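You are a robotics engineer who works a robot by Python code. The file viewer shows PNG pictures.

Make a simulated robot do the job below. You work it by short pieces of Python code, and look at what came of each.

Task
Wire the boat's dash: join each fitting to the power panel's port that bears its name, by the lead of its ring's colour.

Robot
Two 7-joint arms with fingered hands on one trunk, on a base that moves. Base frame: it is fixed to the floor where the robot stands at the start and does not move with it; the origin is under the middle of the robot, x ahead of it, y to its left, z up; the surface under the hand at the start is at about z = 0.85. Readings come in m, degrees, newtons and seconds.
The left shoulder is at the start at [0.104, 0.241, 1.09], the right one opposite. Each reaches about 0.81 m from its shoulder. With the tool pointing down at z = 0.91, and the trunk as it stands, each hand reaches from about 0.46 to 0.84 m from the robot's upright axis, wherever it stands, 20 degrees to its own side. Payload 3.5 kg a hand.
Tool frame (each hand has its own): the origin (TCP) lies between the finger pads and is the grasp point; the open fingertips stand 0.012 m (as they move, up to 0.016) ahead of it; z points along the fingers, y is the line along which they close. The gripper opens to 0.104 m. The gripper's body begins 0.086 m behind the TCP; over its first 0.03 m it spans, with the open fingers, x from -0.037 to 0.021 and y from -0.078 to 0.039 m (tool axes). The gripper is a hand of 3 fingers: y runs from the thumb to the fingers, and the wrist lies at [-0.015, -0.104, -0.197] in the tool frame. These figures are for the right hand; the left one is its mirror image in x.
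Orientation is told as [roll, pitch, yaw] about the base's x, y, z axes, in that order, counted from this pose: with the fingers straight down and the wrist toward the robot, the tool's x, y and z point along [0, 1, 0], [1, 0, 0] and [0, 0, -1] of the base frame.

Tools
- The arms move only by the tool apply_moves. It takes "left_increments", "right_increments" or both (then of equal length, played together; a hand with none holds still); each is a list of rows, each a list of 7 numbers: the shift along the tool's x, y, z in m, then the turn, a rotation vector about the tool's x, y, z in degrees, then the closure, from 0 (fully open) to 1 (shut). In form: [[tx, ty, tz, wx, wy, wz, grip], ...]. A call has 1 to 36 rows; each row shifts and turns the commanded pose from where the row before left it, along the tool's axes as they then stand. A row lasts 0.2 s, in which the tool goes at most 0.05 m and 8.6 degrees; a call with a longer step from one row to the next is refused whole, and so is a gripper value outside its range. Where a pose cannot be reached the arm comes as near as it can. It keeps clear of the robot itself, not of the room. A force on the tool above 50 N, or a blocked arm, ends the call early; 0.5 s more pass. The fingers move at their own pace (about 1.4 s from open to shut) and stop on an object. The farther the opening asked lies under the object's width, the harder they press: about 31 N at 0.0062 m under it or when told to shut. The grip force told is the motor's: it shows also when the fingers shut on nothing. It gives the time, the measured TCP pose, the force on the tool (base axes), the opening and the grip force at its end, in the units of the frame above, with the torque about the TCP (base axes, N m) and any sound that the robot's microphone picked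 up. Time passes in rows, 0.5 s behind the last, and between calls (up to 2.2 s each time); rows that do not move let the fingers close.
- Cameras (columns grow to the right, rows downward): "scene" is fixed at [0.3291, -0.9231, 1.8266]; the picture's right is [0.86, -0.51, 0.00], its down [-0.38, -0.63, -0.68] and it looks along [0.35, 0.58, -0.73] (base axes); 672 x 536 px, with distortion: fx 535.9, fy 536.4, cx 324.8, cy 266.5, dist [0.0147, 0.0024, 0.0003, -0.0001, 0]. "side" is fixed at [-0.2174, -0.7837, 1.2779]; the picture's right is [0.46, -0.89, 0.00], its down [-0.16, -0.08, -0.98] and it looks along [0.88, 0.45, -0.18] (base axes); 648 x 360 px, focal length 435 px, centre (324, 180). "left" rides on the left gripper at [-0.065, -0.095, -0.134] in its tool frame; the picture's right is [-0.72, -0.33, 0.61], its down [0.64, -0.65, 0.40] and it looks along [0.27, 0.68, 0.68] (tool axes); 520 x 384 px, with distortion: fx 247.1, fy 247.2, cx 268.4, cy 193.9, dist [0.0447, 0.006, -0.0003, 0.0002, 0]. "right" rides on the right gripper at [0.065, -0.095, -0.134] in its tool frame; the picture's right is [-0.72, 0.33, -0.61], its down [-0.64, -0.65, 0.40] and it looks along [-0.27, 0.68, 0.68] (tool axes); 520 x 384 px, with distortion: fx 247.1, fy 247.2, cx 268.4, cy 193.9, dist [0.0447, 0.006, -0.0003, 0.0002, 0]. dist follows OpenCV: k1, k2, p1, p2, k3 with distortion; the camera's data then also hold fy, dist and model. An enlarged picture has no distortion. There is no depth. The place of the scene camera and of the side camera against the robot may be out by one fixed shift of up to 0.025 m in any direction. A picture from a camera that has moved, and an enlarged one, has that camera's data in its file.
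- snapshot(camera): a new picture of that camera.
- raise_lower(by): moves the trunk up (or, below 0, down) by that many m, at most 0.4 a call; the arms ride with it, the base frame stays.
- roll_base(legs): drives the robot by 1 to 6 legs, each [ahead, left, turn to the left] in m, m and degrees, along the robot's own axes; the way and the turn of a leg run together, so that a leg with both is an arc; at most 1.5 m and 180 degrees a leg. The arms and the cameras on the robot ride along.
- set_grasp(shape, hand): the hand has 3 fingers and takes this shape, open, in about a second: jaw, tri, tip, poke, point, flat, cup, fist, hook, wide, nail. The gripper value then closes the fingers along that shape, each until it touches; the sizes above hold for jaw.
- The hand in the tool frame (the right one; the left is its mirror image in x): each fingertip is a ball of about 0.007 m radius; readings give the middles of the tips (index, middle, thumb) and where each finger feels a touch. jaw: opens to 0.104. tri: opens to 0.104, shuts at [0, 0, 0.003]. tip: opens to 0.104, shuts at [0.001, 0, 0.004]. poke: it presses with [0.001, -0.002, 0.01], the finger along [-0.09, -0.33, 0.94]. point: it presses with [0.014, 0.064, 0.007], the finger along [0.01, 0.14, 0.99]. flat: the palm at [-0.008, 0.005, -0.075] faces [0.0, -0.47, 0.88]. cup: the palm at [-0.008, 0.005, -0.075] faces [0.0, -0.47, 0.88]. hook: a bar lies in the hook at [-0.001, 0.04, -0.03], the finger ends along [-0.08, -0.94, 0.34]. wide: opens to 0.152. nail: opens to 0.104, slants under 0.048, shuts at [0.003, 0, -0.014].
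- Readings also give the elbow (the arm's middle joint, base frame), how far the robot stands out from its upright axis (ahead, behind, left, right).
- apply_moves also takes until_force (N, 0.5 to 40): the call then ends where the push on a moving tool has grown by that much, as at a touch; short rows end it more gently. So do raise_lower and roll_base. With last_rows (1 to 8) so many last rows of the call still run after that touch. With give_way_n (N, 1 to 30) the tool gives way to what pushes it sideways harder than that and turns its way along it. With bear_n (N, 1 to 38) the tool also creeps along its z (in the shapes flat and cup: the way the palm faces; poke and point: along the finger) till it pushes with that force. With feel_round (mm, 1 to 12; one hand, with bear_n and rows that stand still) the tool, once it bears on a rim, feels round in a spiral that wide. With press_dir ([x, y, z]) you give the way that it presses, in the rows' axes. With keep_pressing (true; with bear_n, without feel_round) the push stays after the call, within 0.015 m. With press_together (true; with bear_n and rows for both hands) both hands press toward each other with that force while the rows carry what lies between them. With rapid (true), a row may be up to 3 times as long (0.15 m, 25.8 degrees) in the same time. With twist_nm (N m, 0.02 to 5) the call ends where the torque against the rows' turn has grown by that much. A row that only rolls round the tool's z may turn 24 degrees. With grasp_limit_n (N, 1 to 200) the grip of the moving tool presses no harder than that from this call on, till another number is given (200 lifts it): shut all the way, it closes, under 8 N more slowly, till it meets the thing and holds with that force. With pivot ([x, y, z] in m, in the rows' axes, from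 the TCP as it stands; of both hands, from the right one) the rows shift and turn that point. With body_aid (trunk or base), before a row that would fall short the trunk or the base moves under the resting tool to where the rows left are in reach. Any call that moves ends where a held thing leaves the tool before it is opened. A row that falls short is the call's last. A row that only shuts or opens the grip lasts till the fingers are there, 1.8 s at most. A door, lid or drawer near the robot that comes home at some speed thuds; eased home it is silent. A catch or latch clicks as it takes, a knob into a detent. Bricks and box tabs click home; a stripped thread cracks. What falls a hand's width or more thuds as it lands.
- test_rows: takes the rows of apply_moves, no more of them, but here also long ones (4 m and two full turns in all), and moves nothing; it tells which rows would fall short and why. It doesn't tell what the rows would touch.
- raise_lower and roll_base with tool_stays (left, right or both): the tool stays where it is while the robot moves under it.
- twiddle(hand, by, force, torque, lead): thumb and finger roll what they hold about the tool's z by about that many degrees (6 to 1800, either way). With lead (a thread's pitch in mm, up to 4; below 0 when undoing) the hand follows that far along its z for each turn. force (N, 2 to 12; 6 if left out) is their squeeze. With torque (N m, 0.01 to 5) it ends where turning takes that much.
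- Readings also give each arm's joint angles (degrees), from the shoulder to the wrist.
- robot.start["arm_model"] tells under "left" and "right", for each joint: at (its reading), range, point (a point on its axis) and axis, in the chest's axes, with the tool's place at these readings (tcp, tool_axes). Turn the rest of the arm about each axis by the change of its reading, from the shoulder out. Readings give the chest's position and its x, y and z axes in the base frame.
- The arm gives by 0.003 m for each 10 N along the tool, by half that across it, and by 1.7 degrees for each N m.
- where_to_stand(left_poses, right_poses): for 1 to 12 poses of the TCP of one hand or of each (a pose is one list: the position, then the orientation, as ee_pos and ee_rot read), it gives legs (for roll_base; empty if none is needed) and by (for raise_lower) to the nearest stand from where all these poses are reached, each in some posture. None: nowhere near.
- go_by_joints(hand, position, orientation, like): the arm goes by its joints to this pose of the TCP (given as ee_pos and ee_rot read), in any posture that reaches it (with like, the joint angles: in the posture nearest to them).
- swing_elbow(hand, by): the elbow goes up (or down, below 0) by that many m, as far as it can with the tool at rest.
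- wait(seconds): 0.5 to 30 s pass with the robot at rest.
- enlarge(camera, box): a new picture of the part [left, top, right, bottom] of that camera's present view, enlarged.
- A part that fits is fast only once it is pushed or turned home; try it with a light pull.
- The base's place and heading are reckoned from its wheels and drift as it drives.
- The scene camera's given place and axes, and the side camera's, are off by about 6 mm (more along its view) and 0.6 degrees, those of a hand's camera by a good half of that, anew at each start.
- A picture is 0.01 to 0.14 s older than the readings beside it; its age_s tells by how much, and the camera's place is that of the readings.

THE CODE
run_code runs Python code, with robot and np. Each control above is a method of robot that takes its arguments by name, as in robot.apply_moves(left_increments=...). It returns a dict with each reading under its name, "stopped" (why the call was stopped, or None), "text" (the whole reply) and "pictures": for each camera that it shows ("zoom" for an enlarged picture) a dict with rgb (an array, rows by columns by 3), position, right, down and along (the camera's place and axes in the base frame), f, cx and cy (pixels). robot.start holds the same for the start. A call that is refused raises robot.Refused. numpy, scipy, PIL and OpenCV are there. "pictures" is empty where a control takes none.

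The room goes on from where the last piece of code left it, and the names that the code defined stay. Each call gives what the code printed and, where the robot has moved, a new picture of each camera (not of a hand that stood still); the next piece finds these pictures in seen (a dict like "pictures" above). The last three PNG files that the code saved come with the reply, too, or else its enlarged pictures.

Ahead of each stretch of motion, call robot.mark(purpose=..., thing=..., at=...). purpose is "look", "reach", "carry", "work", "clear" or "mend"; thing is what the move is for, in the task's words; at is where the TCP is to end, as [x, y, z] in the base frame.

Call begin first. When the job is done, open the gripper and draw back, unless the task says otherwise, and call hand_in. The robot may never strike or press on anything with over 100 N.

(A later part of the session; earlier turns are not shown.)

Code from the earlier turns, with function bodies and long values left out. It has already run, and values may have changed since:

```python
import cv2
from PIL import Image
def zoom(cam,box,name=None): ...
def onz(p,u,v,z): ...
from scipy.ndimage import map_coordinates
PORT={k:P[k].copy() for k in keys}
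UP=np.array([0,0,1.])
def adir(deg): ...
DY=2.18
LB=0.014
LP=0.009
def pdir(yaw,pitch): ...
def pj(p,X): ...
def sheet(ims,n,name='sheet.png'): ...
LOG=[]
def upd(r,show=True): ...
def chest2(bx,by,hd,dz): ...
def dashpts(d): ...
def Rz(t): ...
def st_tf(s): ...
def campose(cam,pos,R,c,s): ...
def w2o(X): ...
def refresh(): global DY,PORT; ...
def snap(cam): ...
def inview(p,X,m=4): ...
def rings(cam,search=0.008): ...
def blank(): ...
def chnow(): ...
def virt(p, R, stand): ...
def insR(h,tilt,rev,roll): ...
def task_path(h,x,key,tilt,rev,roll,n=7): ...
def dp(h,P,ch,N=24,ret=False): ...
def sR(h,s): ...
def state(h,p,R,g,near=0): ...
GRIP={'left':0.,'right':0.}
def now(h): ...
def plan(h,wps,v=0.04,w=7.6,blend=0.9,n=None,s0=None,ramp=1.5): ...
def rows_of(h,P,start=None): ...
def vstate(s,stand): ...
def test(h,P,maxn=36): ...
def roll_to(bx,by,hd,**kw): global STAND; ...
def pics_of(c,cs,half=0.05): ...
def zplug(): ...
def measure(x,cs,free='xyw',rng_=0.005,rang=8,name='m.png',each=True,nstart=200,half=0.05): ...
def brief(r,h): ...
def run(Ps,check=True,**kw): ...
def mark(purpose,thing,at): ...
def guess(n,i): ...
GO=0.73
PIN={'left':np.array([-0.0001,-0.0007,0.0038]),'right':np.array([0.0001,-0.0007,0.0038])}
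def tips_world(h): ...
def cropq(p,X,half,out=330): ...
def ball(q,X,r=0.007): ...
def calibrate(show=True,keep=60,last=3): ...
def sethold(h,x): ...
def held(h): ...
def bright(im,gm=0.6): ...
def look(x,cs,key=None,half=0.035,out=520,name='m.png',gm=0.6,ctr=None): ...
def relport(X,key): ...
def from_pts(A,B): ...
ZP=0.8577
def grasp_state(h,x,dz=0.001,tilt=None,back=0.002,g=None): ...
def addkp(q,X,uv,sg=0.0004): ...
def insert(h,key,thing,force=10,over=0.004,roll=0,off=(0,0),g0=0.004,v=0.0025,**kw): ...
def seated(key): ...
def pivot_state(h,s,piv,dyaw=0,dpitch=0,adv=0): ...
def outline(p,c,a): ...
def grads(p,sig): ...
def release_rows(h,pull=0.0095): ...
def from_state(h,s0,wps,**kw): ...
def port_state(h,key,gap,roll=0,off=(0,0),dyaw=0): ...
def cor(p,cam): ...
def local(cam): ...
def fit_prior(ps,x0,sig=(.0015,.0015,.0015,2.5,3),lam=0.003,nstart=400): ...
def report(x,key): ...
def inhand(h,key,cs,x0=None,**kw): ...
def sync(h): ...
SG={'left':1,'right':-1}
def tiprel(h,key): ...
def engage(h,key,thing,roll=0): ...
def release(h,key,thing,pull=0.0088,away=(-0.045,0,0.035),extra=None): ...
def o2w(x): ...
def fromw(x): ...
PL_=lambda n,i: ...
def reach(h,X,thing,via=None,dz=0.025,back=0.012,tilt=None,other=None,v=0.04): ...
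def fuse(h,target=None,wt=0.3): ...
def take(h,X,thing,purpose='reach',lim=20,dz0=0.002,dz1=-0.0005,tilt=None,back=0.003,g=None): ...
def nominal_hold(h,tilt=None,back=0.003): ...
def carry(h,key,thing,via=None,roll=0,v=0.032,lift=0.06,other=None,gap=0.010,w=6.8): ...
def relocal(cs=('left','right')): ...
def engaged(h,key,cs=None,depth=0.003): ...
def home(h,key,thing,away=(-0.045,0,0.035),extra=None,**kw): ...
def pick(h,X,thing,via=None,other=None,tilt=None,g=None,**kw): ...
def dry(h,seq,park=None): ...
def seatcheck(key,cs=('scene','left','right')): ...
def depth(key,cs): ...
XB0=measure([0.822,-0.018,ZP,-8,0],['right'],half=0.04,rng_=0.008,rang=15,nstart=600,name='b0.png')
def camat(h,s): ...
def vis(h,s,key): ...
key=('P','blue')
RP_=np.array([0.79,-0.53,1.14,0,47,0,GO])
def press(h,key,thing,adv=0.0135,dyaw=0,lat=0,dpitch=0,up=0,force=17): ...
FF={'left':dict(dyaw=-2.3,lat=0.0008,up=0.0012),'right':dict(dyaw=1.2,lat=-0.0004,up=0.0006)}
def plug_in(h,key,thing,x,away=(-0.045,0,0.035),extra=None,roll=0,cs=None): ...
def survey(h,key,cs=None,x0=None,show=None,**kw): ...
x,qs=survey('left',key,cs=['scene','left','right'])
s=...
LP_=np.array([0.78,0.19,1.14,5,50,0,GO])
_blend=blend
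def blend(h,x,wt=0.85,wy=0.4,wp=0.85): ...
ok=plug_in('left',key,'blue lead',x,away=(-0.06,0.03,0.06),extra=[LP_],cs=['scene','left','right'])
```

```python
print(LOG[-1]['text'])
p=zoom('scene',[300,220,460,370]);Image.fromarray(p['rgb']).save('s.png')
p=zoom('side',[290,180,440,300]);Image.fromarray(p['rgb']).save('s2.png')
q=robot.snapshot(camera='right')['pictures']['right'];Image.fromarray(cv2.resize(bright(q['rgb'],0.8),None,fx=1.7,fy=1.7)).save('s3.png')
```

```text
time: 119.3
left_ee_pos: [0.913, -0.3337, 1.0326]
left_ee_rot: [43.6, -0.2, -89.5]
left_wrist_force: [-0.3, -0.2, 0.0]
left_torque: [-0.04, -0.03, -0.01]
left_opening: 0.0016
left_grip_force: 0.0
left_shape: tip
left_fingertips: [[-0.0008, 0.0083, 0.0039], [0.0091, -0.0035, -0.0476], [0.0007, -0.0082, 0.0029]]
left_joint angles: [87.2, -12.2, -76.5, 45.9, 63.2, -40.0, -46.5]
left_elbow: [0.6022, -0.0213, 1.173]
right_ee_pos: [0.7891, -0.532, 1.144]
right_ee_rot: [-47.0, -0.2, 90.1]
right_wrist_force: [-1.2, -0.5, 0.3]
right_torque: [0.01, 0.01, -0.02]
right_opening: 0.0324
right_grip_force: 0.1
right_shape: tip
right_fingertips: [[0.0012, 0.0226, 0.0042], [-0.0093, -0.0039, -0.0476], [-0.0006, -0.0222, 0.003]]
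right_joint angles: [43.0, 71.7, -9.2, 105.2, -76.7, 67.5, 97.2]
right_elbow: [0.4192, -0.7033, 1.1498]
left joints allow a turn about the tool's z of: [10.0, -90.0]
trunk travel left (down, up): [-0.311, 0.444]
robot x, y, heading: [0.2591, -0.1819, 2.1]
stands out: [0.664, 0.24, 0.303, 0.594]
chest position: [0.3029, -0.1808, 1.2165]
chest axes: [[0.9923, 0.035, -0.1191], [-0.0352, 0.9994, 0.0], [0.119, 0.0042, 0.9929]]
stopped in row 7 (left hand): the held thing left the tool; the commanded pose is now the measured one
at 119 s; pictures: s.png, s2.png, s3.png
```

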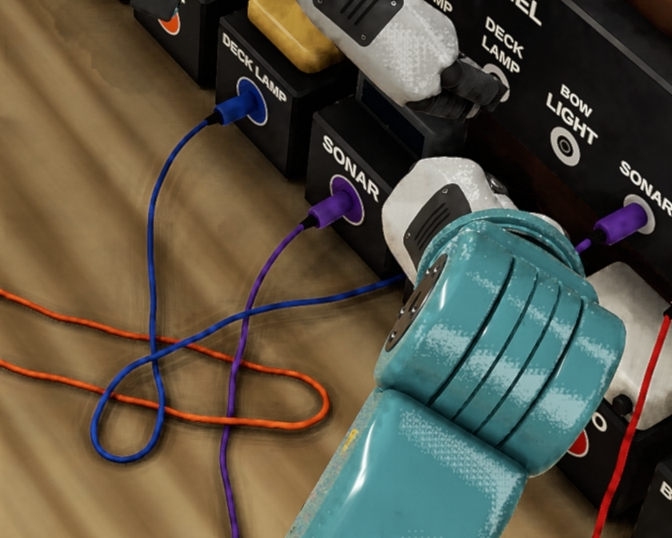

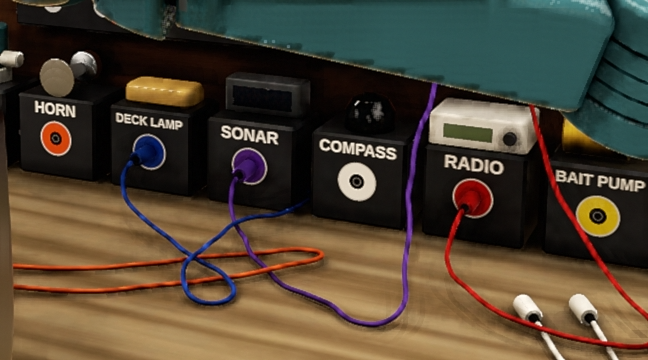

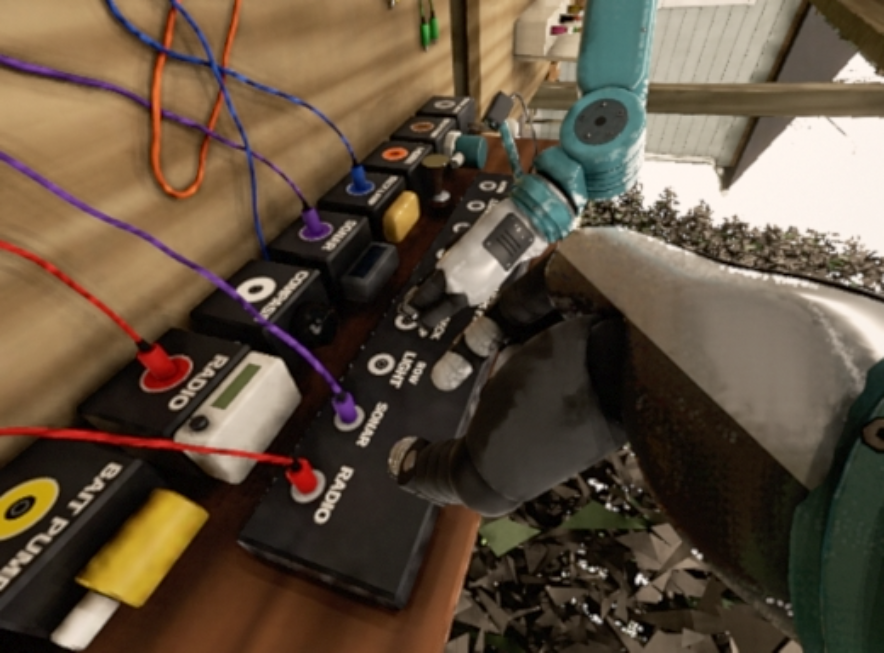

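```python
relocal(['right'])
def trace(p,hue,dh=9,smin=110,vmin=25):
    hsv=cv2.cvtColor(p['rgb'],cv2.COLOR_RGB2HSV).astype(int);d=np.abs((hsv[...,0]-hue+90)%180-90)
    m=((d<dh)&(hsv[...,1]>smin)&(hsv[...,2]>vmin)).astype(np.uint8);return m
C0=np.array([0.82,-0.30,0.86])
ps=pics_of(C0,['scene','side','right'],0.09)
DT=[cv2.GaussianBlur(cv2.distanceTransform(trace(p,111,8),cv2.DIST_L2,5)/(p['f']/np.linalg.norm(C0-p['position']))-cv2.distanceTransform(1-trace(p,111,8),cv2.DIST_L2,5)/(p['f']/np.linalg.norm(C0-p['position'])),(0,0),1) for p in ps]
pts=[]
for xx in np.arange(0.885,0.755,-0.01):
    Y,Zz=np.meshgrid(np.arange(-0.345,-0.27,0.0005),np.arange(0.85,0.885,0.0005));P=np.c_[np.full(Y.size,xx),Y.ravel(),Zz.ravel()];sc=0
    for p,D in zip(ps,DT):
        uv=pj(p,P)-.5;sc=sc+np.maximum(map_coordinates(D,[uv[:,1],uv[:,0]],order=1,cval=-.003),-0.003)
    i=sc.argmax();pts.append(P[i]);print(P[i],round(sc[i]*1e3,1))
ims=[]
for p in ps:
    q=cropq(p,C0,0.09,520);im=bright(q['rgb'],0.7)
    for X in pts: cv2.drawMarker(im,tuple(int(v) for v in pj(q,X)),(0,255,0),cv2.MARKER_CROSS,7,1)
    ims.append(im)
sheet(ims,3,'s.png');print(PORT[('F','purple')],PORT[('F','white')])
```

```text
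cal: rms 0.63 n 581 dash [ 0.8894 -0.2744  0.8918  0.0379  0.108   0.062   0.0499  0.      0.133 ]
   ('left', array([-4.7, -1.7, -0.8]), array([ 0.23,  0.22, -0.16])) ('right', array([ 4.5, -0. , -0.5]), array([ 0.17, -0.02, -0.06])) stand [4.4  0.21 0.01]
   pic right 7 mean mm [-0.79  0.15] sd [0.07 0.13] dist 0.52
   pic right 6 mean mm [-0.71  0.06] sd [0.05 0.14] dist 0.54
  local right 6 [ 0.1 -0.4 -0.2] [-0.02  0.03  0.01]
[ 0.885  -0.323   0.8575] 5.2
[ 0.875 -0.325  0.861] 5.0
[ 0.865 -0.323  0.861] 4.9
[ 0.855 -0.323  0.863] 4.5
[ 0.845  -0.3205  0.8635] 4.3
[ 0.835  -0.319   0.8655] 4.8
[ 0.825  -0.3165  0.8675] 5.1
[ 0.815  -0.3145  0.87  ] 4.8
[ 0.805 -0.313  0.872] 4.9
[ 0.795 -0.311  0.873] 4.7
[ 0.785 -0.309  0.873] 5.2
[ 0.775 -0.308  0.873] 4.6
[ 0.765 -0.309  0.874] 4.7
[ 0.885  -0.2747  0.8918] [ 0.8891 -0.3826  0.8918]
at 119 s; pictures: s.png
```

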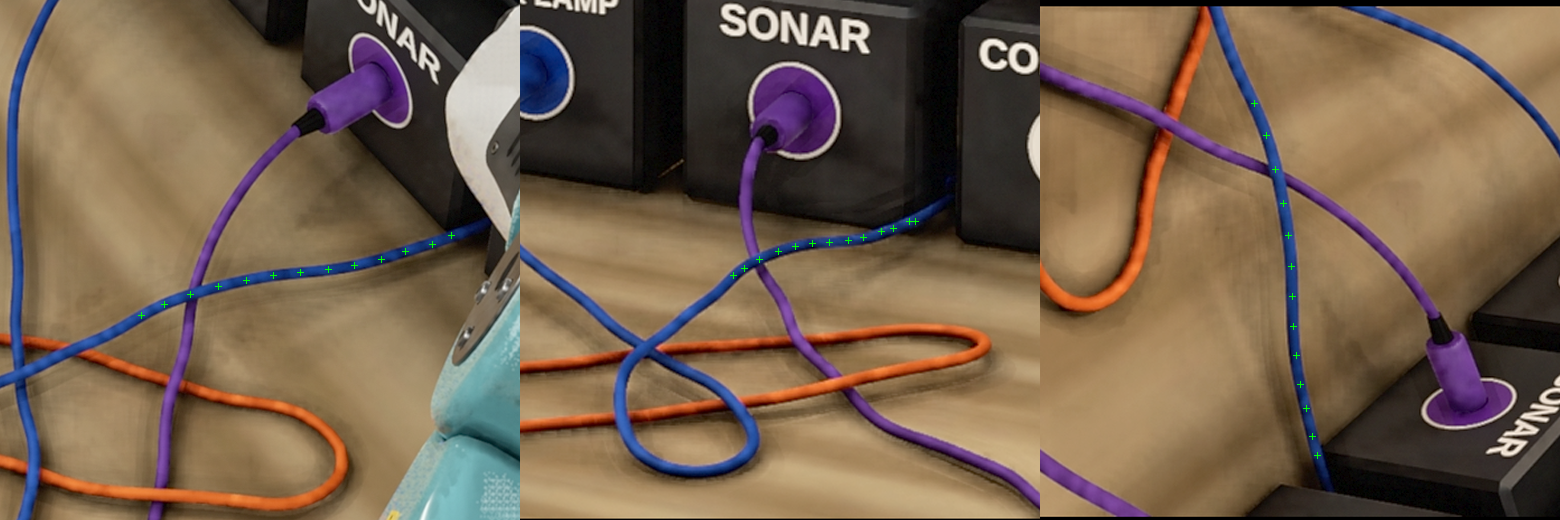

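```python
Cc_=np.array([0.843,-0.3203,0.864]);GRIP['left']=1.
def at_state(h,c,ang,tilt,g):
    s=np.r_[0,0,0,ang,tilt,0,g];s[:3]=c-sR(h,s)@PIN[h];return s
g=at_state('left',Cc_,-10,42,0.83);s=now('left')
P=plan('left',[s+[-.06,0.008,-.005,-3,0,0,-.1],g+[-.008,0,.06,0,0,0,0],g+[-.002,0,.018,0,0,0,0]],v=0.03,blend=0.7,ramp=2)
mark('mend','blue lead',g);r=run({'left':P});fuse('left',P[-1]);print(P[-1])
ims=[]
for p in pics_of(Cc_,['scene','side','right','left'],0.05):
    q=cropq(p,Cc_,0.05,400);im=bright(q['rgb'],0.7)
    for X in pts: cv2.drawMarker(im,tuple(int(v) for v in pj(q,X)),(0,255,0),cv2.MARKER_CROSS,7,1)
    ims.append(im)
sheet(ims,4,'s.png')
```

```text
t=122.1 left [ 0.8377 -0.3217  0.8832 -9.8    42.4     0.      0.83  ] F [-0.3, -0.1, -0.2] open 0.0178 grip 0.1 elbow [0.5935, 0.0357, 1.1027] q [75.2, -1.1, -92.3, 62.8, 59.7, -25.5, -42.4]  
   >> ["left joints allow a turn about the tool's z of: [50.0, -50.0]"]
  fuse left pic-read [ 1.2  2.  -1.1] ('tgt-read', array([0.7, 1.1, 1.7]))
[  0.8384  -0.3206   0.8849 -10.      42.       0.       0.83  ]
at 122 s; pictures: scene, left, side, s.png
```

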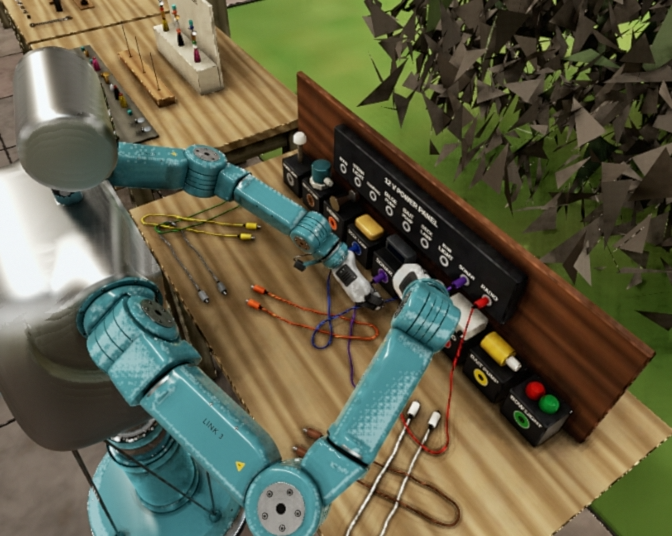

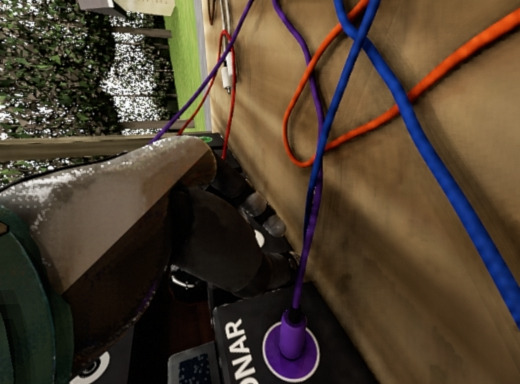

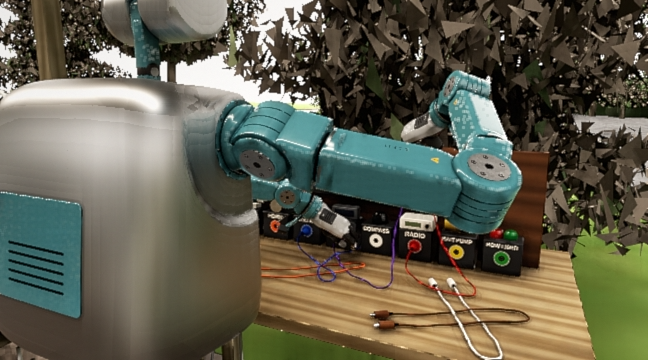

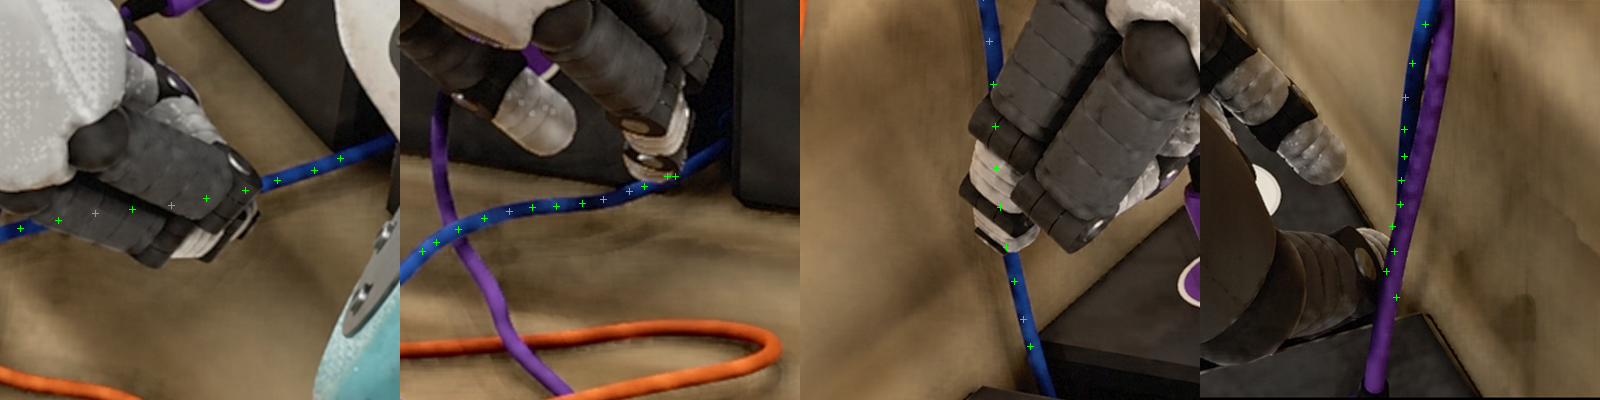

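```python
g=at_state('left',Cc_-UP*0.001,-10,42,0.83);c=g.copy();c[6]=1
P=list(plan('left',[g],v=0.01,ramp=2))+[c]
mark('mend','blue lead',g);r=run({'left':P},grasp_limit_n=12);print(r['left_fingertips'],r.get('left_touch'))
s=now('left');A=adir(DY);L=np.cross(UP,A)
P=plan('left',[s+np.r_[-A*.058+UP*.004,4,0,0,0],s+np.r_[-A*.092-L*.036+UP*.006,25,0,0,0]],v=0.005,w=2.5,blend=2,ramp=1);print(len(P))
mark('mend','blue lead',P[-1]);r=run({'left':P},until_force=6);fuse('left')
p=zoom('scene',[290,220,450,370]);Image.fromarray(p['rgb']).save('s.png')
p=zoom('side',[290,180,440,300]);Image.fromarray(p['rgb']).save('s2.png')
q=robot.snapshot(camera='right')['pictures']['right'];Image.fromarray(cv2.resize(bright(q['rgb'],0.8),None,fx=1.7,fy=1.7)).save('s3.png')
```

```text
t=124.5 left [  0.8402  -0.321    0.8667 -10.3     41.9      0.2      1.    ] F [-0.6, -0.6, 1.1] open 0.0 grip 7.1 elbow [0.5925, 0.0276, 1.0971] q [74.2, -2.5, -93.4, 58.9, 64.3, -23.5, -47.6]  
   >> ["left joints allow a turn about the tool's z of: [40.0, -50.0]"]
[[-0.002, 0.0022, 0.0035], [0.0092, -0.003, -0.0463], [-0.0009, -0.0095, 0.0051]] None
22
t=129.3 left [ 0.7493 -0.36    0.8731 14.8    41.8     0.3     1.    ] F [-0.4, -0.3, 0.0] open 0.0 grip 11.7 elbow [0.5514, -0.0157, 1.0398] q [59.9, -11.0, -85.6, 75.8, 7.2, -59.4, 5.3]  
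   >> ["left joints allow a turn about the tool's z of: [50.0, -40.0]"]
  fuse left pic-read [ 1.1  0.9 -0.5]
at 130 s; pictures: scene, left, side, s.png, s2.png, s3.png
```

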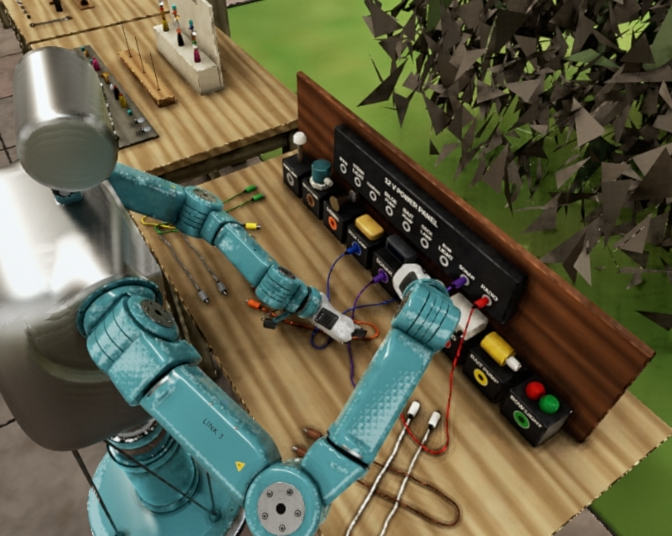

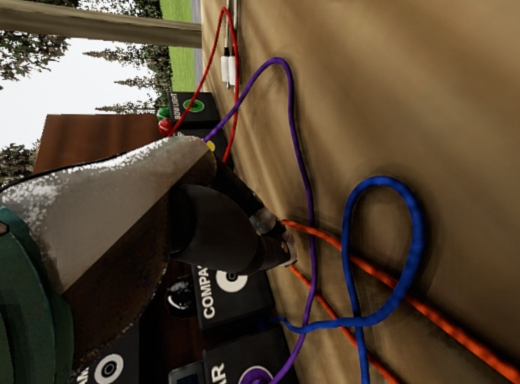

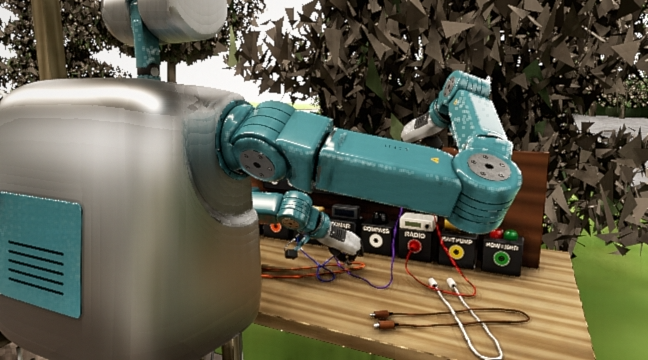

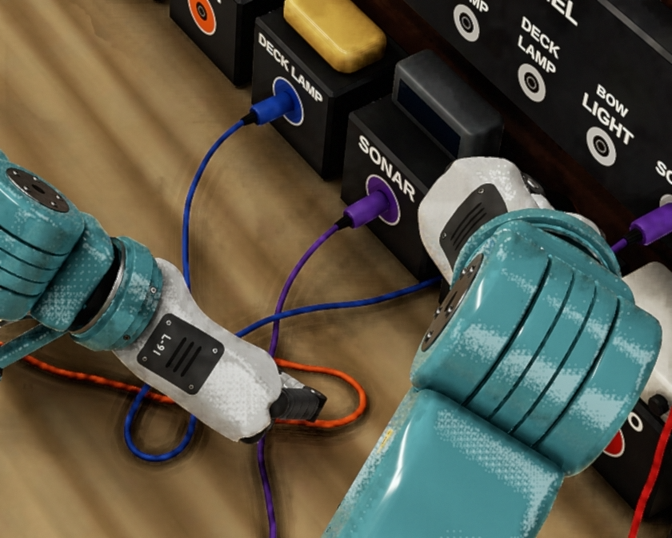

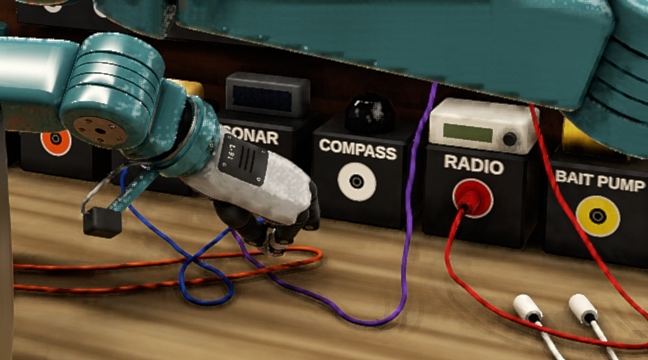

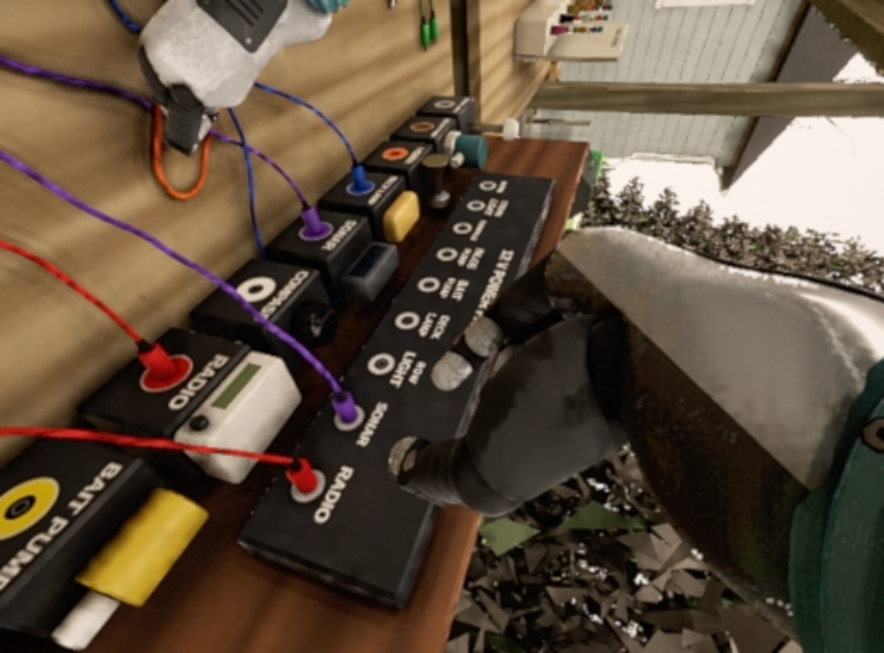

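```python
relocal()
def cordpts(cs,xs,yr,zr,hue,dh=8,C0=np.array([0.83,-0.31,0.86]),half=0.08):
    ps=pics_of(C0,cs,half);DT=[]
    for p in ps:
        m=trace(p,hue,dh);k=p['f']/np.linalg.norm(C0-p['position']);DT.append(cv2.GaussianBlur((cv2.distanceTransform(m,cv2.DIST_L2,5)-cv2.distanceTransform(1-m,cv2.DIST_L2,5))/k,(0,0),1))
    pts=[]
    for xx in xs:
        Y,Zz=np.meshgrid(np.arange(*yr,0.0005),np.arange(*zr,0.0005));P=np.c_[np.full(Y.size,xx),Y.ravel(),Zz.ravel()];sc=0
        for p,D in zip(ps,DT):
            uv=pj(p,P)-.5;sc=sc+np.maximum(map_coordinates(D,[uv[:,1],uv[:,0]],order=1,cval=-.003),-0.003)
        i=sc.argmax();pts.append(P[i]);print(P[i],round(sc[i]*1e3,1))
    ims=[]
    for p in ps:
        q=cropq(p,C0,half,520);im=bright(q['rgb'],0.6)
        for X in pts: cv2.drawMarker(im,tuple(int(v) for v in pj(q,X)),(0,255,0),cv2.MARKER_CROSS,7,1)
        ims.append(im)
    sheet(ims,3,'s.png');return np.array(pts)
pts=cordpts(['scene','left','right'],np.arange(0.895,0.775,-0.01),(-0.345,-0.28),(0.85,0.885),111)
```

```text
cal: rms 0.62 n 609 dash [ 0.8894 -0.2744  0.8918  0.0379  0.108   0.062   0.0499  0.      0.133 ]
   ('left', array([-4.7, -1.7, -0.9]), array([ 0.23,  0.22, -0.17])) ('right', array([ 4.5, -0. , -0.5]), array([ 0.16, -0.03, -0.06])) stand [4.38 0.18 0.  ]
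   pic left 2 mean mm [-0.53 -1.12] sd [0.12 0.26] dist 0.36
   pic right 12 mean mm [-0.72  0.12] sd [0.05 0.12] dist 0.54
  local left 2 [-0.4 -0.3  0.2] [ 0.02 -0.04 -0.1 ]
  local right 12 [ 0.1 -0.5 -0.3] [-0.01  0.03  0.01]
[ 0.895  -0.3255  0.857 ] 3.2
[ 0.885 -0.325  0.857] 5.8
[ 0.875  -0.3235  0.8565] 5.3
[ 0.865  -0.3225  0.857 ] 5.0
[ 0.855  -0.3215  0.858 ] 5.0
[ 0.845  -0.3205  0.86  ] 5.0
[ 0.835  -0.318   0.8615] 5.0
[ 0.825  -0.3155  0.8635] 5.2
[ 0.815  -0.3105  0.8635] 5.5
[ 0.805  -0.309   0.8655] 5.5
[ 0.795  -0.3085  0.868 ] 5.7
[ 0.785  -0.3075  0.8695] 6.0
at 134 s; pictures: s.png
```

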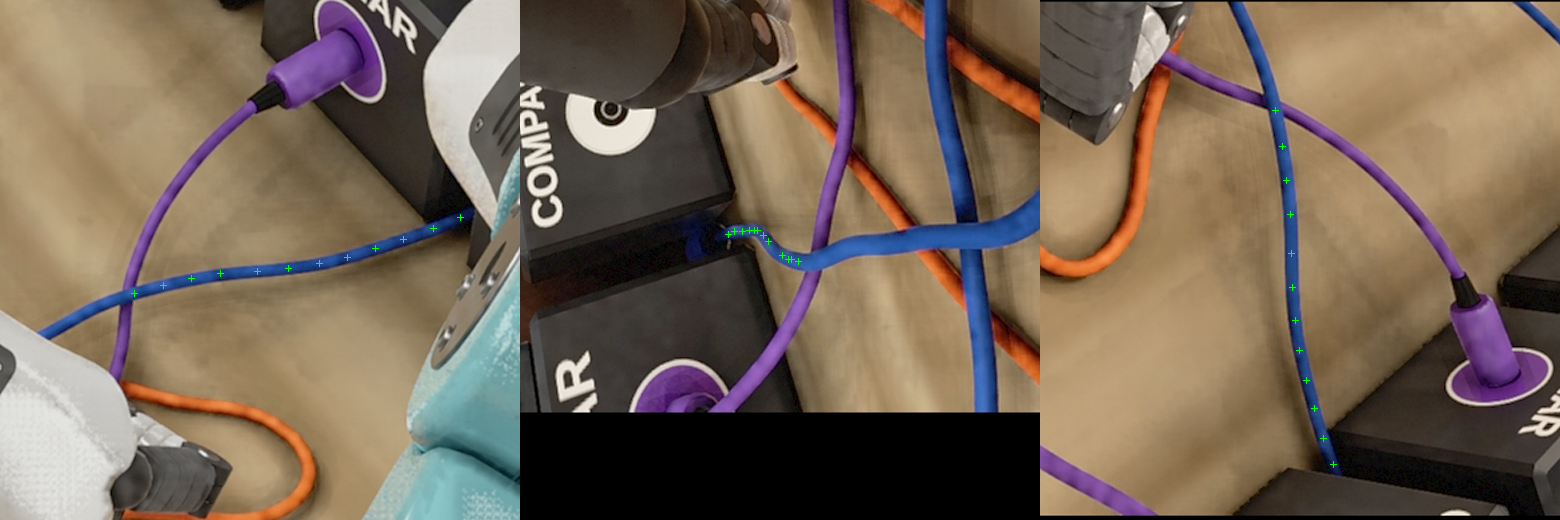

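```python
Cc_=np.array([0.828,-0.3160,0.8595]);s=now('left')
g=at_state('left',Cc_,-2,42,0.85);c=g.copy();c[6]=1
P=plan('left',[s+[.01,.005,.03,-3,0,0,-.1],g+[-.003,0,.035,0,0,0,0],g+[0,0,.02,0,0,0,0]],v=0.025,blend=0.6,ramp=2)
mark('mend','blue lead',g);r=run({'left':P});fuse('left',P[-1])
P=list(plan('left',[g],v=0.01,ramp=2))+[c]
r=run({'left':P},grasp_limit_n=12);print(r['left_fingertips'],r.get('left_touch'));fuse('left')
ims=[bright(cropq(p,Cc_,0.04,400)['rgb'],0.6) for p in pics_of(Cc_,['scene','side','right','left'],0.04)];sheet(ims,4,'s.png')
```

```text
t=135.3 left [ 0.8274 -0.3175  0.8834 -2.2    42.1    -0.3     0.85  ] F [-0.1, -1.0, -0.1] open 0.0121 grip 0.0 elbow [0.5881, 0.0393, 1.0912] q [73.4, -0.2, -90.9, 69.7, 38.3, -32.7, -18.9]  
   >> ["left joints allow a turn about the tool's z of: [50.0, -60.0]"]
  fuse left pic-read [ 0.1  1.4 -0.9] ('tgt-read', array([-1.9,  0.9, -1. ]))
t=137.5 left [ 0.825  -0.3172  0.8637 -2.1    42.1    -0.3     1.    ] F [0.4, 0.1, 0.0] open 0.0001 grip 12.0 elbow [0.5857, 0.0337, 1.0773] q [71.0, -1.0, -91.3, 67.4, 36.1, -30.7, -18.8]  
   >> ["left joints allow a turn about the tool's z of: [50.0, -50.0]"]
[[-0.0024, 0.0068, 0.0057], [0.0098, -0.0038, -0.0481], [0.0001, -0.0082, 0.0039]] None
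  fuse left pic-read [-0.6  0.7 -1.3]
at 137 s; pictures: scene, left, side, s.png
```

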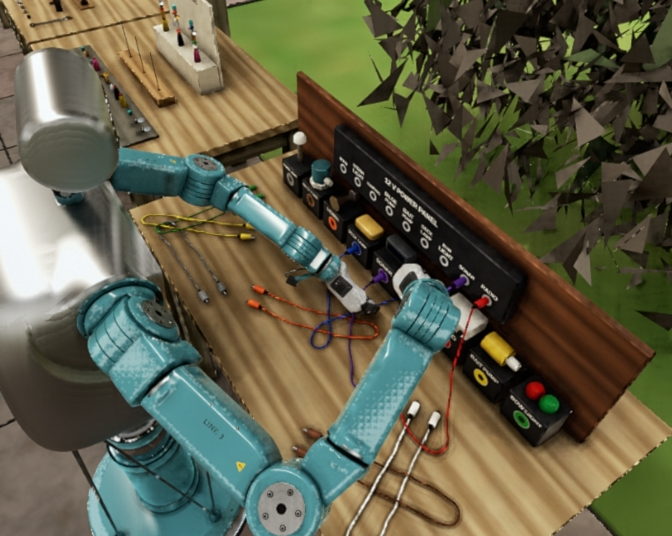

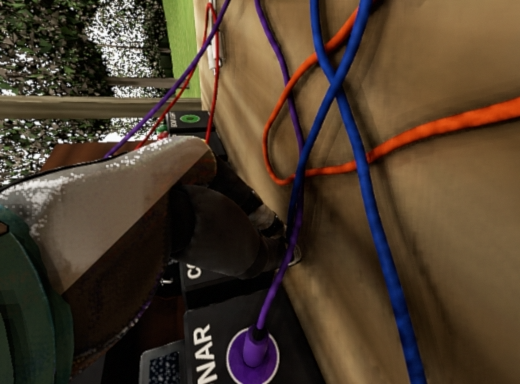

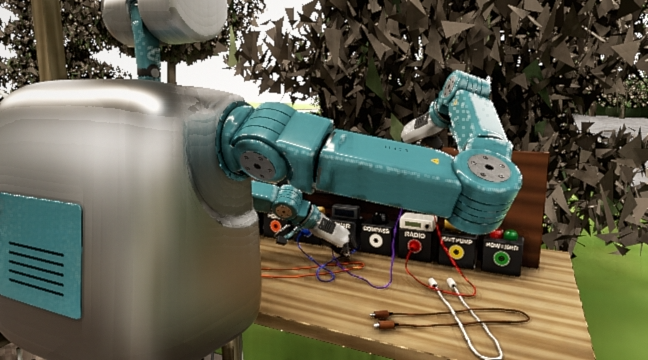

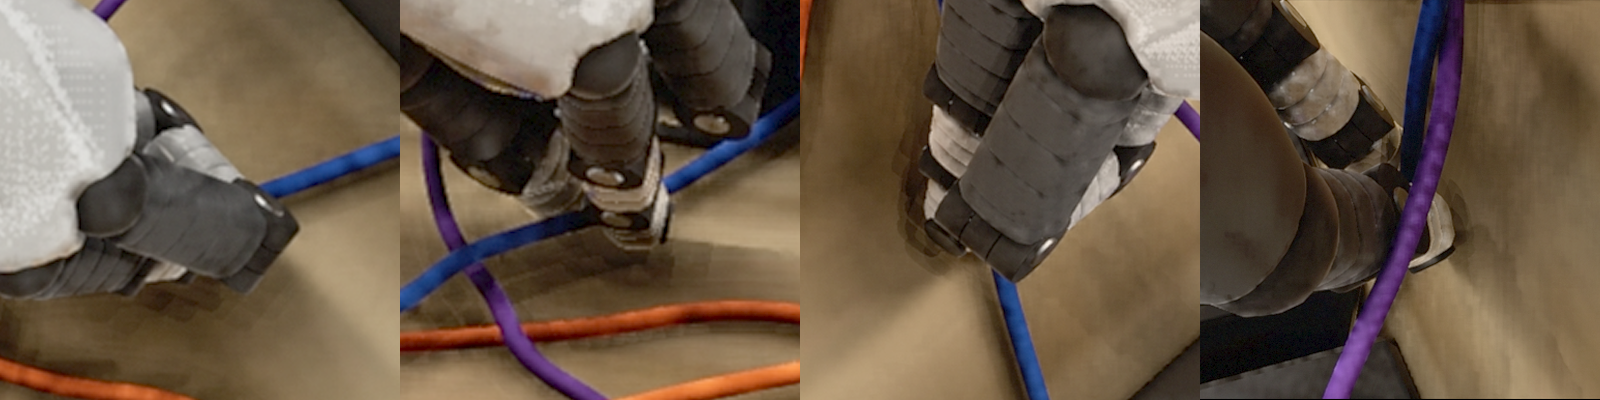

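```python
s=now('left')
P=plan('left',[s+np.r_[-A*.014+UP*.016,0,0,0,0],s+np.r_[-A*.055+UP*.024,0,0,0,0]],v=0.005,w=2.5,blend=2,ramp=1);print(len(P))
mark('mend','blue lead',P[-1]);r=run({'left':P},until_force=6);fuse('left');print(r['left_fingertips'])
c=np.array([0.84,-0.32,0.865]);ims=[bright(cropq(p,c,0.08,400)['rgb'],0.6) for p in pics_of(c,['scene','side','right','left'],0.08)];sheet(ims,4,'s.png')
```

```text
13
t=140.4 left [ 0.7711 -0.3196  0.8861 -2.1    42.1    -0.3     1.    ] F [1.1, -0.1, -0.1] open 0.0001 grip 5.7 elbow [0.5809, 0.06, 1.0682] q [68.4, 3.3, -88.4, 85.3, 26.1, -43.5, -10.2]  
   >> ["left joints allow a turn about the tool's z of: [80.0, -60.0]"]
  fuse left pic-read [-0.6  0.7  0.1] 
[[-0.0024, 0.0057, 0.0044], [0.0089, -0.0026, -0.058], [0.0, -0.009, 0.0047]]
at 141 s; pictures: scene, left, side, s.png
```

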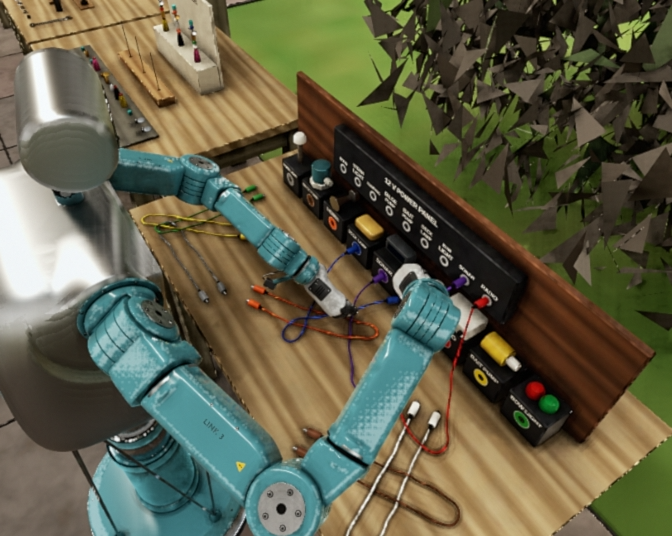

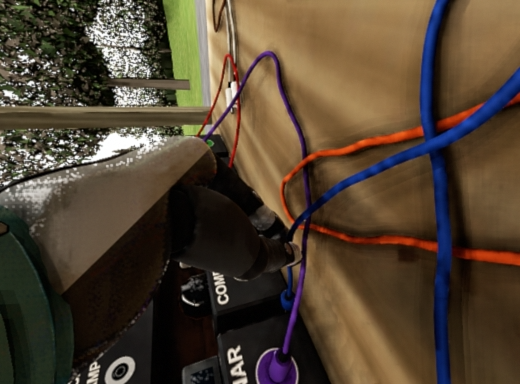

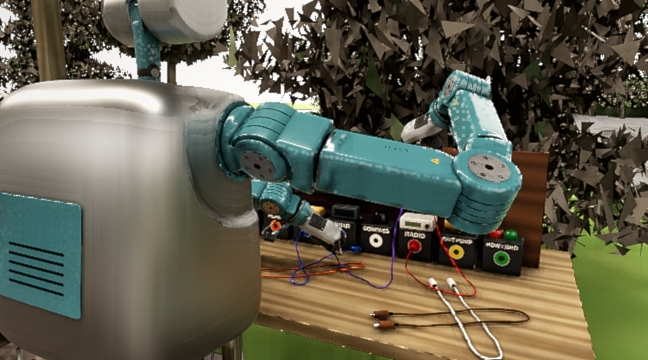

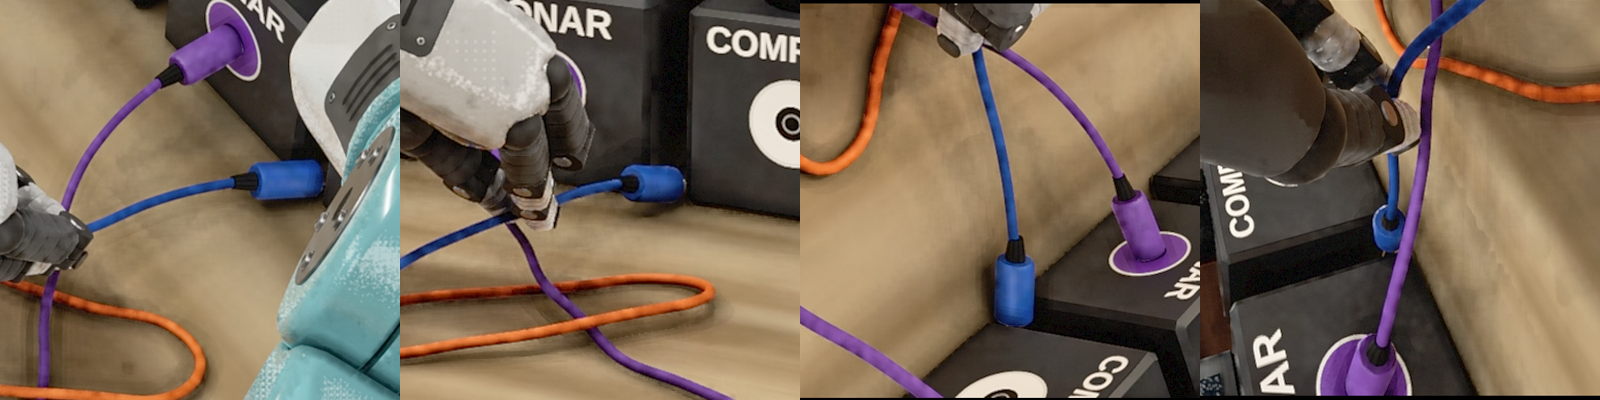

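```python
s=now('left');e=np.array([0.738,-0.385,0.879,8,42,0,1]);o=e.copy();o[6]=0.8
P=list(plan('left',[s+np.r_[-A*.016,0,0,0,0],e],v=0.012,w=3,blend=1,ramp=2))+[o]
mark('mend','blue lead',e);r=run({'left':P});fuse('left')
s=now('left');P=plan('left',[s+[0,0,.05,0,0,0,0],np.array([0.75,-0.25,1.05,3,45,0,GO]),LP_],v=0.04,blend=1,ramp=2)
mark('clear','blue lead',LP_);r=run({'left':P});fuse('left',LP_)
p=zoom('scene',[290,220,450,370]);Image.fromarray(p['rgb']).save('s.png')
```

```text
t=143.4 left [ 0.7353 -0.386   0.8798  8.3    41.7     0.1     0.8   ] F [0.0, 0.0, 0.0] open 0.0215 grip 0.0 elbow [0.5557, -0.0227, 1.0503] q [62.2, -12.5, -87.5, 75.4, 11.8, -55.9, 2.1]  
   >> ["left joints allow a turn about the tool's z of: [40.0, -40.0]"]
  fuse left pic-read [-0.3  2.3 -1.3] 
t=147.6 left [ 0.7806  0.1892  1.1412  4.8    50.3    -0.1     0.73  ] F [0.3, -0.5, 0.0] open 0.0251 grip 0.0 elbow [0.3675, 0.3578, 1.2132] q [82.7, 82.2, -62.3, 106.7, 112.7, -47.4, -86.6]  
   >> ["left joints allow a turn about the tool's z of: [150.0, -30.0]"]
  fuse left pic-read [ 1.8  2.  -0.7] ('tgt-read', array([-0.6,  0.8, -1.2]))
at 148 s; pictures: scene, left, side, s.png
```

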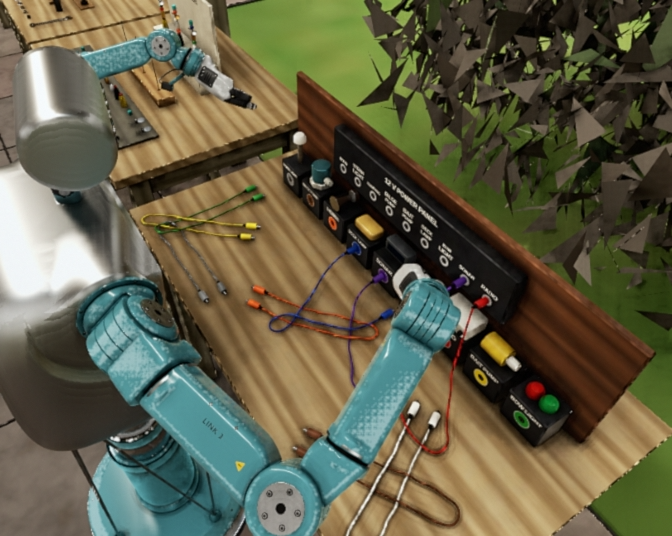

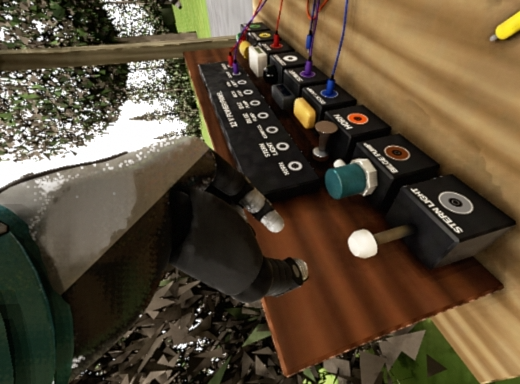

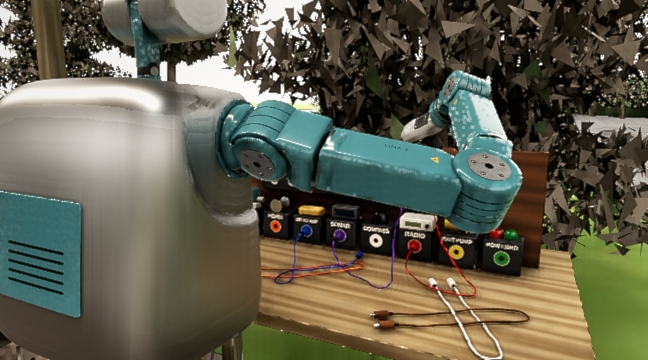

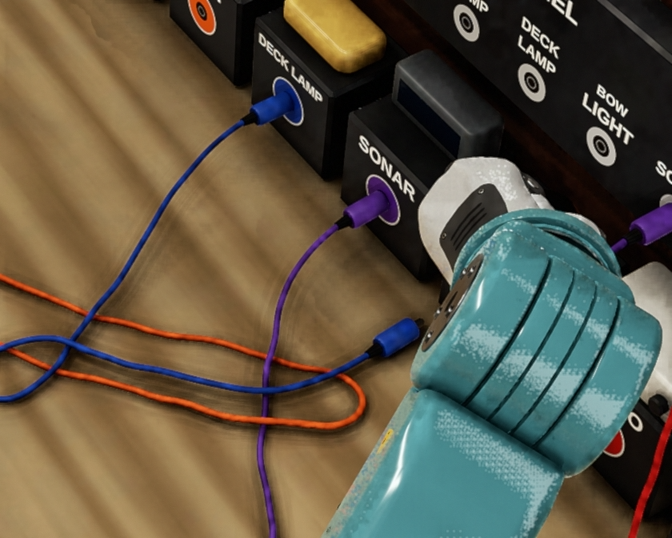

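```python
relocal(['right']);b=snap('scene');c=onz(b,385,315,ZP)
X=measure(np.r_[c,0,0],['scene','side','right'],half=0.035,rng_=0.005,rang=15,nstart=300,name='b0.png')
def engage(h,key,thing,roll=0):
    k=SG[h];a=port_state(h,key,0.003,roll,dyaw=-1*k if h=='left' else 0.3);e=port_state(h,key,-0.0038,roll,dyaw=-1.3*k if h=='left' else 0.5)
    P=plan(h,[a,e],v=0.002,w=1.5,blend=0.4,ramp=1)
    mark('work',thing,port_state(h,key,-LP,roll));r=run({h:P},until_force=4.5)
    print('tip rel. port',tiprel(h,key),r[h+'_fingertips'],r[h+'_torque']);return r
def press(h,key,thing,adv=0.015,dyaw=0,lat=0,dpitch=0,up=0,force=18):
    s=now(h);m=pivot_state(h,s,PORT[key],dyaw=dyaw*.8,dpitch=dpitch*.9,adv=adv*.4);e=pivot_state(h,s,PORT[key],dyaw=dyaw,dpitch=dpitch,adv=adv)
    L=np.cross(UP,adir(DY))*lat+UP*up;m[:3]+=L*.7;e[:3]+=L
    P=plan(h,[m,e],v=0.0025,w=1.5,blend=0.3,ramp=1)
    mark('work',thing,s+np.r_[adir(DY)*.006,0,0,0,0]);r=run({h:P},until_force=force,grasp_limit_n=20);print(r[h+'_torque'],r[h+'_fingertips']);return r
key=('P','blue');s=now('right')
if pick('right',X,'blue lead',via=[s+[-.0,.08,-.04,0,0,0,0]],lim=13,dz1=-0.001):
    r=carry('right',key,'blue lead',lift=0.05,gap=0.008)
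    x,qs=survey('right',key,show=['side','left','right'])
```

```text
cal: rms 0.62 n 609 dash [ 0.8894 -0.2744  0.8918  0.0379  0.108   0.062   0.0499  0.      0.133 ]
   ('left', array([-4.7, -1.7, -0.9]), array([ 0.23,  0.22, -0.17])) ('right', array([ 4.5, -0. , -0.5]), array([ 0.16, -0.03, -0.06])) stand [4.38 0.18 0.  ]
   pic left 2 mean mm [-0.53 -1.12] sd [0.12 0.26] dist 0.36
   pic right 12 mean mm [-0.72  0.12] sd [0.05 0.12] dist 0.54
  no local rings right
   scene [ 0.845  -0.3521  0.8577  5.7843  0.    ] 0.51
   side [ 0.8438 -0.3522  0.8577  5.7687  0.    ] 0.52
   right [ 0.8451 -0.3512  0.8577  5.8939  0.    ] 0.52
  all ['scene', 'side', 'right'] [ 0.8451 -0.3516  0.8577  5.6223  0.    ] 0.48
t=150.1 right [ 0.83   -0.3522  0.8874  5.5    47.     -0.3     0.73  ] F [-0.6, 0.4, -0.2] open 0.0324 grip 0.1 elbow [0.4631, -0.6064, 1.0179] q [33.4, 42.3, -35.3, 99.4, -110.3, 43.5, 94.4]  
   >> ["right joints allow a turn about the tool's z of: [80.0, -220.0]"]
   target [ 0.8303 -0.3524  0.8854  5.6223 47.      0.      0.73  ]
  fuse right pic-read [-2.   0.9 -1.6] ('tgt-read', array([ 0.3, -0.2, -2. ]))
  own camera: along -2.8 across -0.9 yaw 0.9 score 0.51
t=152.1 right [ 0.838  -0.3516  0.86    5.8    47.2     0.2     1.    ] F [-0.9, 0.2, 4.6] open 0.0068 grip 9.5 elbow [0.4633, -0.5939, 1.0091] q [33.4, 39.7, -36.1, 92.8, -106.4, 41.1, 86.8]  
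   >> ["right joints allow a turn about the tool's z of: [80.0, -220.0]"]
   target [ 0.8386 -0.3518  0.8594  5.6223 47.      0.      1.    ] [[0.0005, 0.0133, 0.0048], [-0.0086, -0.0044, -0.048], [-0.0001, -0.015, 0.0032]] [[0.0023, 0.0125, 0.0105], None, [0.0002, -0.0083, 0.004]] [0.08, 0.0, 0.05]
  fuse right pic-read [ 0.6 -0.9  0.8] 
t=154.4 right [ 0.9033 -0.3351  1.0264  3.2    46.9    -0.1     1.    ] F [-0.2, 0.6, 0.1] open 0.0106 grip 6.6 elbow [0.5476, -0.5708, 1.0699] q [56.9, 34.8, -34.7, 90.8, -110.4, 60.4, 103.3]  
   >> ["right joints allow a turn about the tool's z of: [70.0, -240.0]"]
   target [ 0.9005 -0.3362  1.028   3.1694 47.      0.      1.    ] [[0.0012, 0.0115, 0.0042], [-0.0087, -0.0023, -0.0579], [-0.0001, -0.015, 0.0032]] [[0.0013, 0.0068, 0.004], None, [0.0016, -0.0084, 0.0031]]
  fuse right pic-read [-1.1 -0.3  0.4] ('tgt-read', array([-2.8, -1.1,  1.6]))
cal: rms 0.62 n 643 dash [ 0.8894 -0.2744  0.8919  0.0381  0.108   0.062   0.0499  0.      0.133 ]
   ('left', array([-4.7, -1.7, -0.9]), array([ 0.24,  0.22, -0.16])) ('right', array([ 4.5,  0.1, -0.5]), array([ 0.15, -0.03, -0.05])) stand [4.32 0.21 0.  ]
   pic left 11 mean mm [0.79 0.05] sd [0.08 0.08] dist 0.53
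   pic right 6 mean mm [-0.17  0.48] sd [0.14 0.14] dist 0.3
  local left 11 [-0.1  0.4 -0.2] [0.01 0.06 0.02]
  local right 6 [ 0.1 -0.6  0. ] [-0.01 -0.03 -0.01]
cal: rms 0.62 n 643 dash [ 0.8894 -0.2744  0.8919  0.0381  0.108   0.062   0.0499  0.      0.133 ]
   ('left', array([-4.7, -1.7, -0.9]), array([ 0.24,  0.22, -0.16])) ('right', array([ 4.5,  0.1, -0.5]), array([ 0.15, -0.03, -0.05])) stand [4.32 0.21 0.  ]
   pic left 11 mean mm [0.79 0.05] sd [0.08 0.08] dist 0.53
   pic right 6 mean mm [-0.17  0.48] sd [0.14 0.14] dist 0.3
  local left 11 [-0.1  0.4 -0.2] [0.01 0.06 0.02]
  local right 6 [ 0.1 -0.6  0. ] [-0.01 -0.03 -0.01]
  prior
  tip [-6.4  0.6 -1. ] cone [-53.4  -0.2  -0.9] yaw 1.0 pitch -0.1
  fit 0.24
  tip [-5.7 -0.1 -0.7] cone [-52.6   0.   -2.2] yaw -0.1 pitch 1.8
at 154 s; pictures: scene, right, side, b0.png, pre.png, m.png
```

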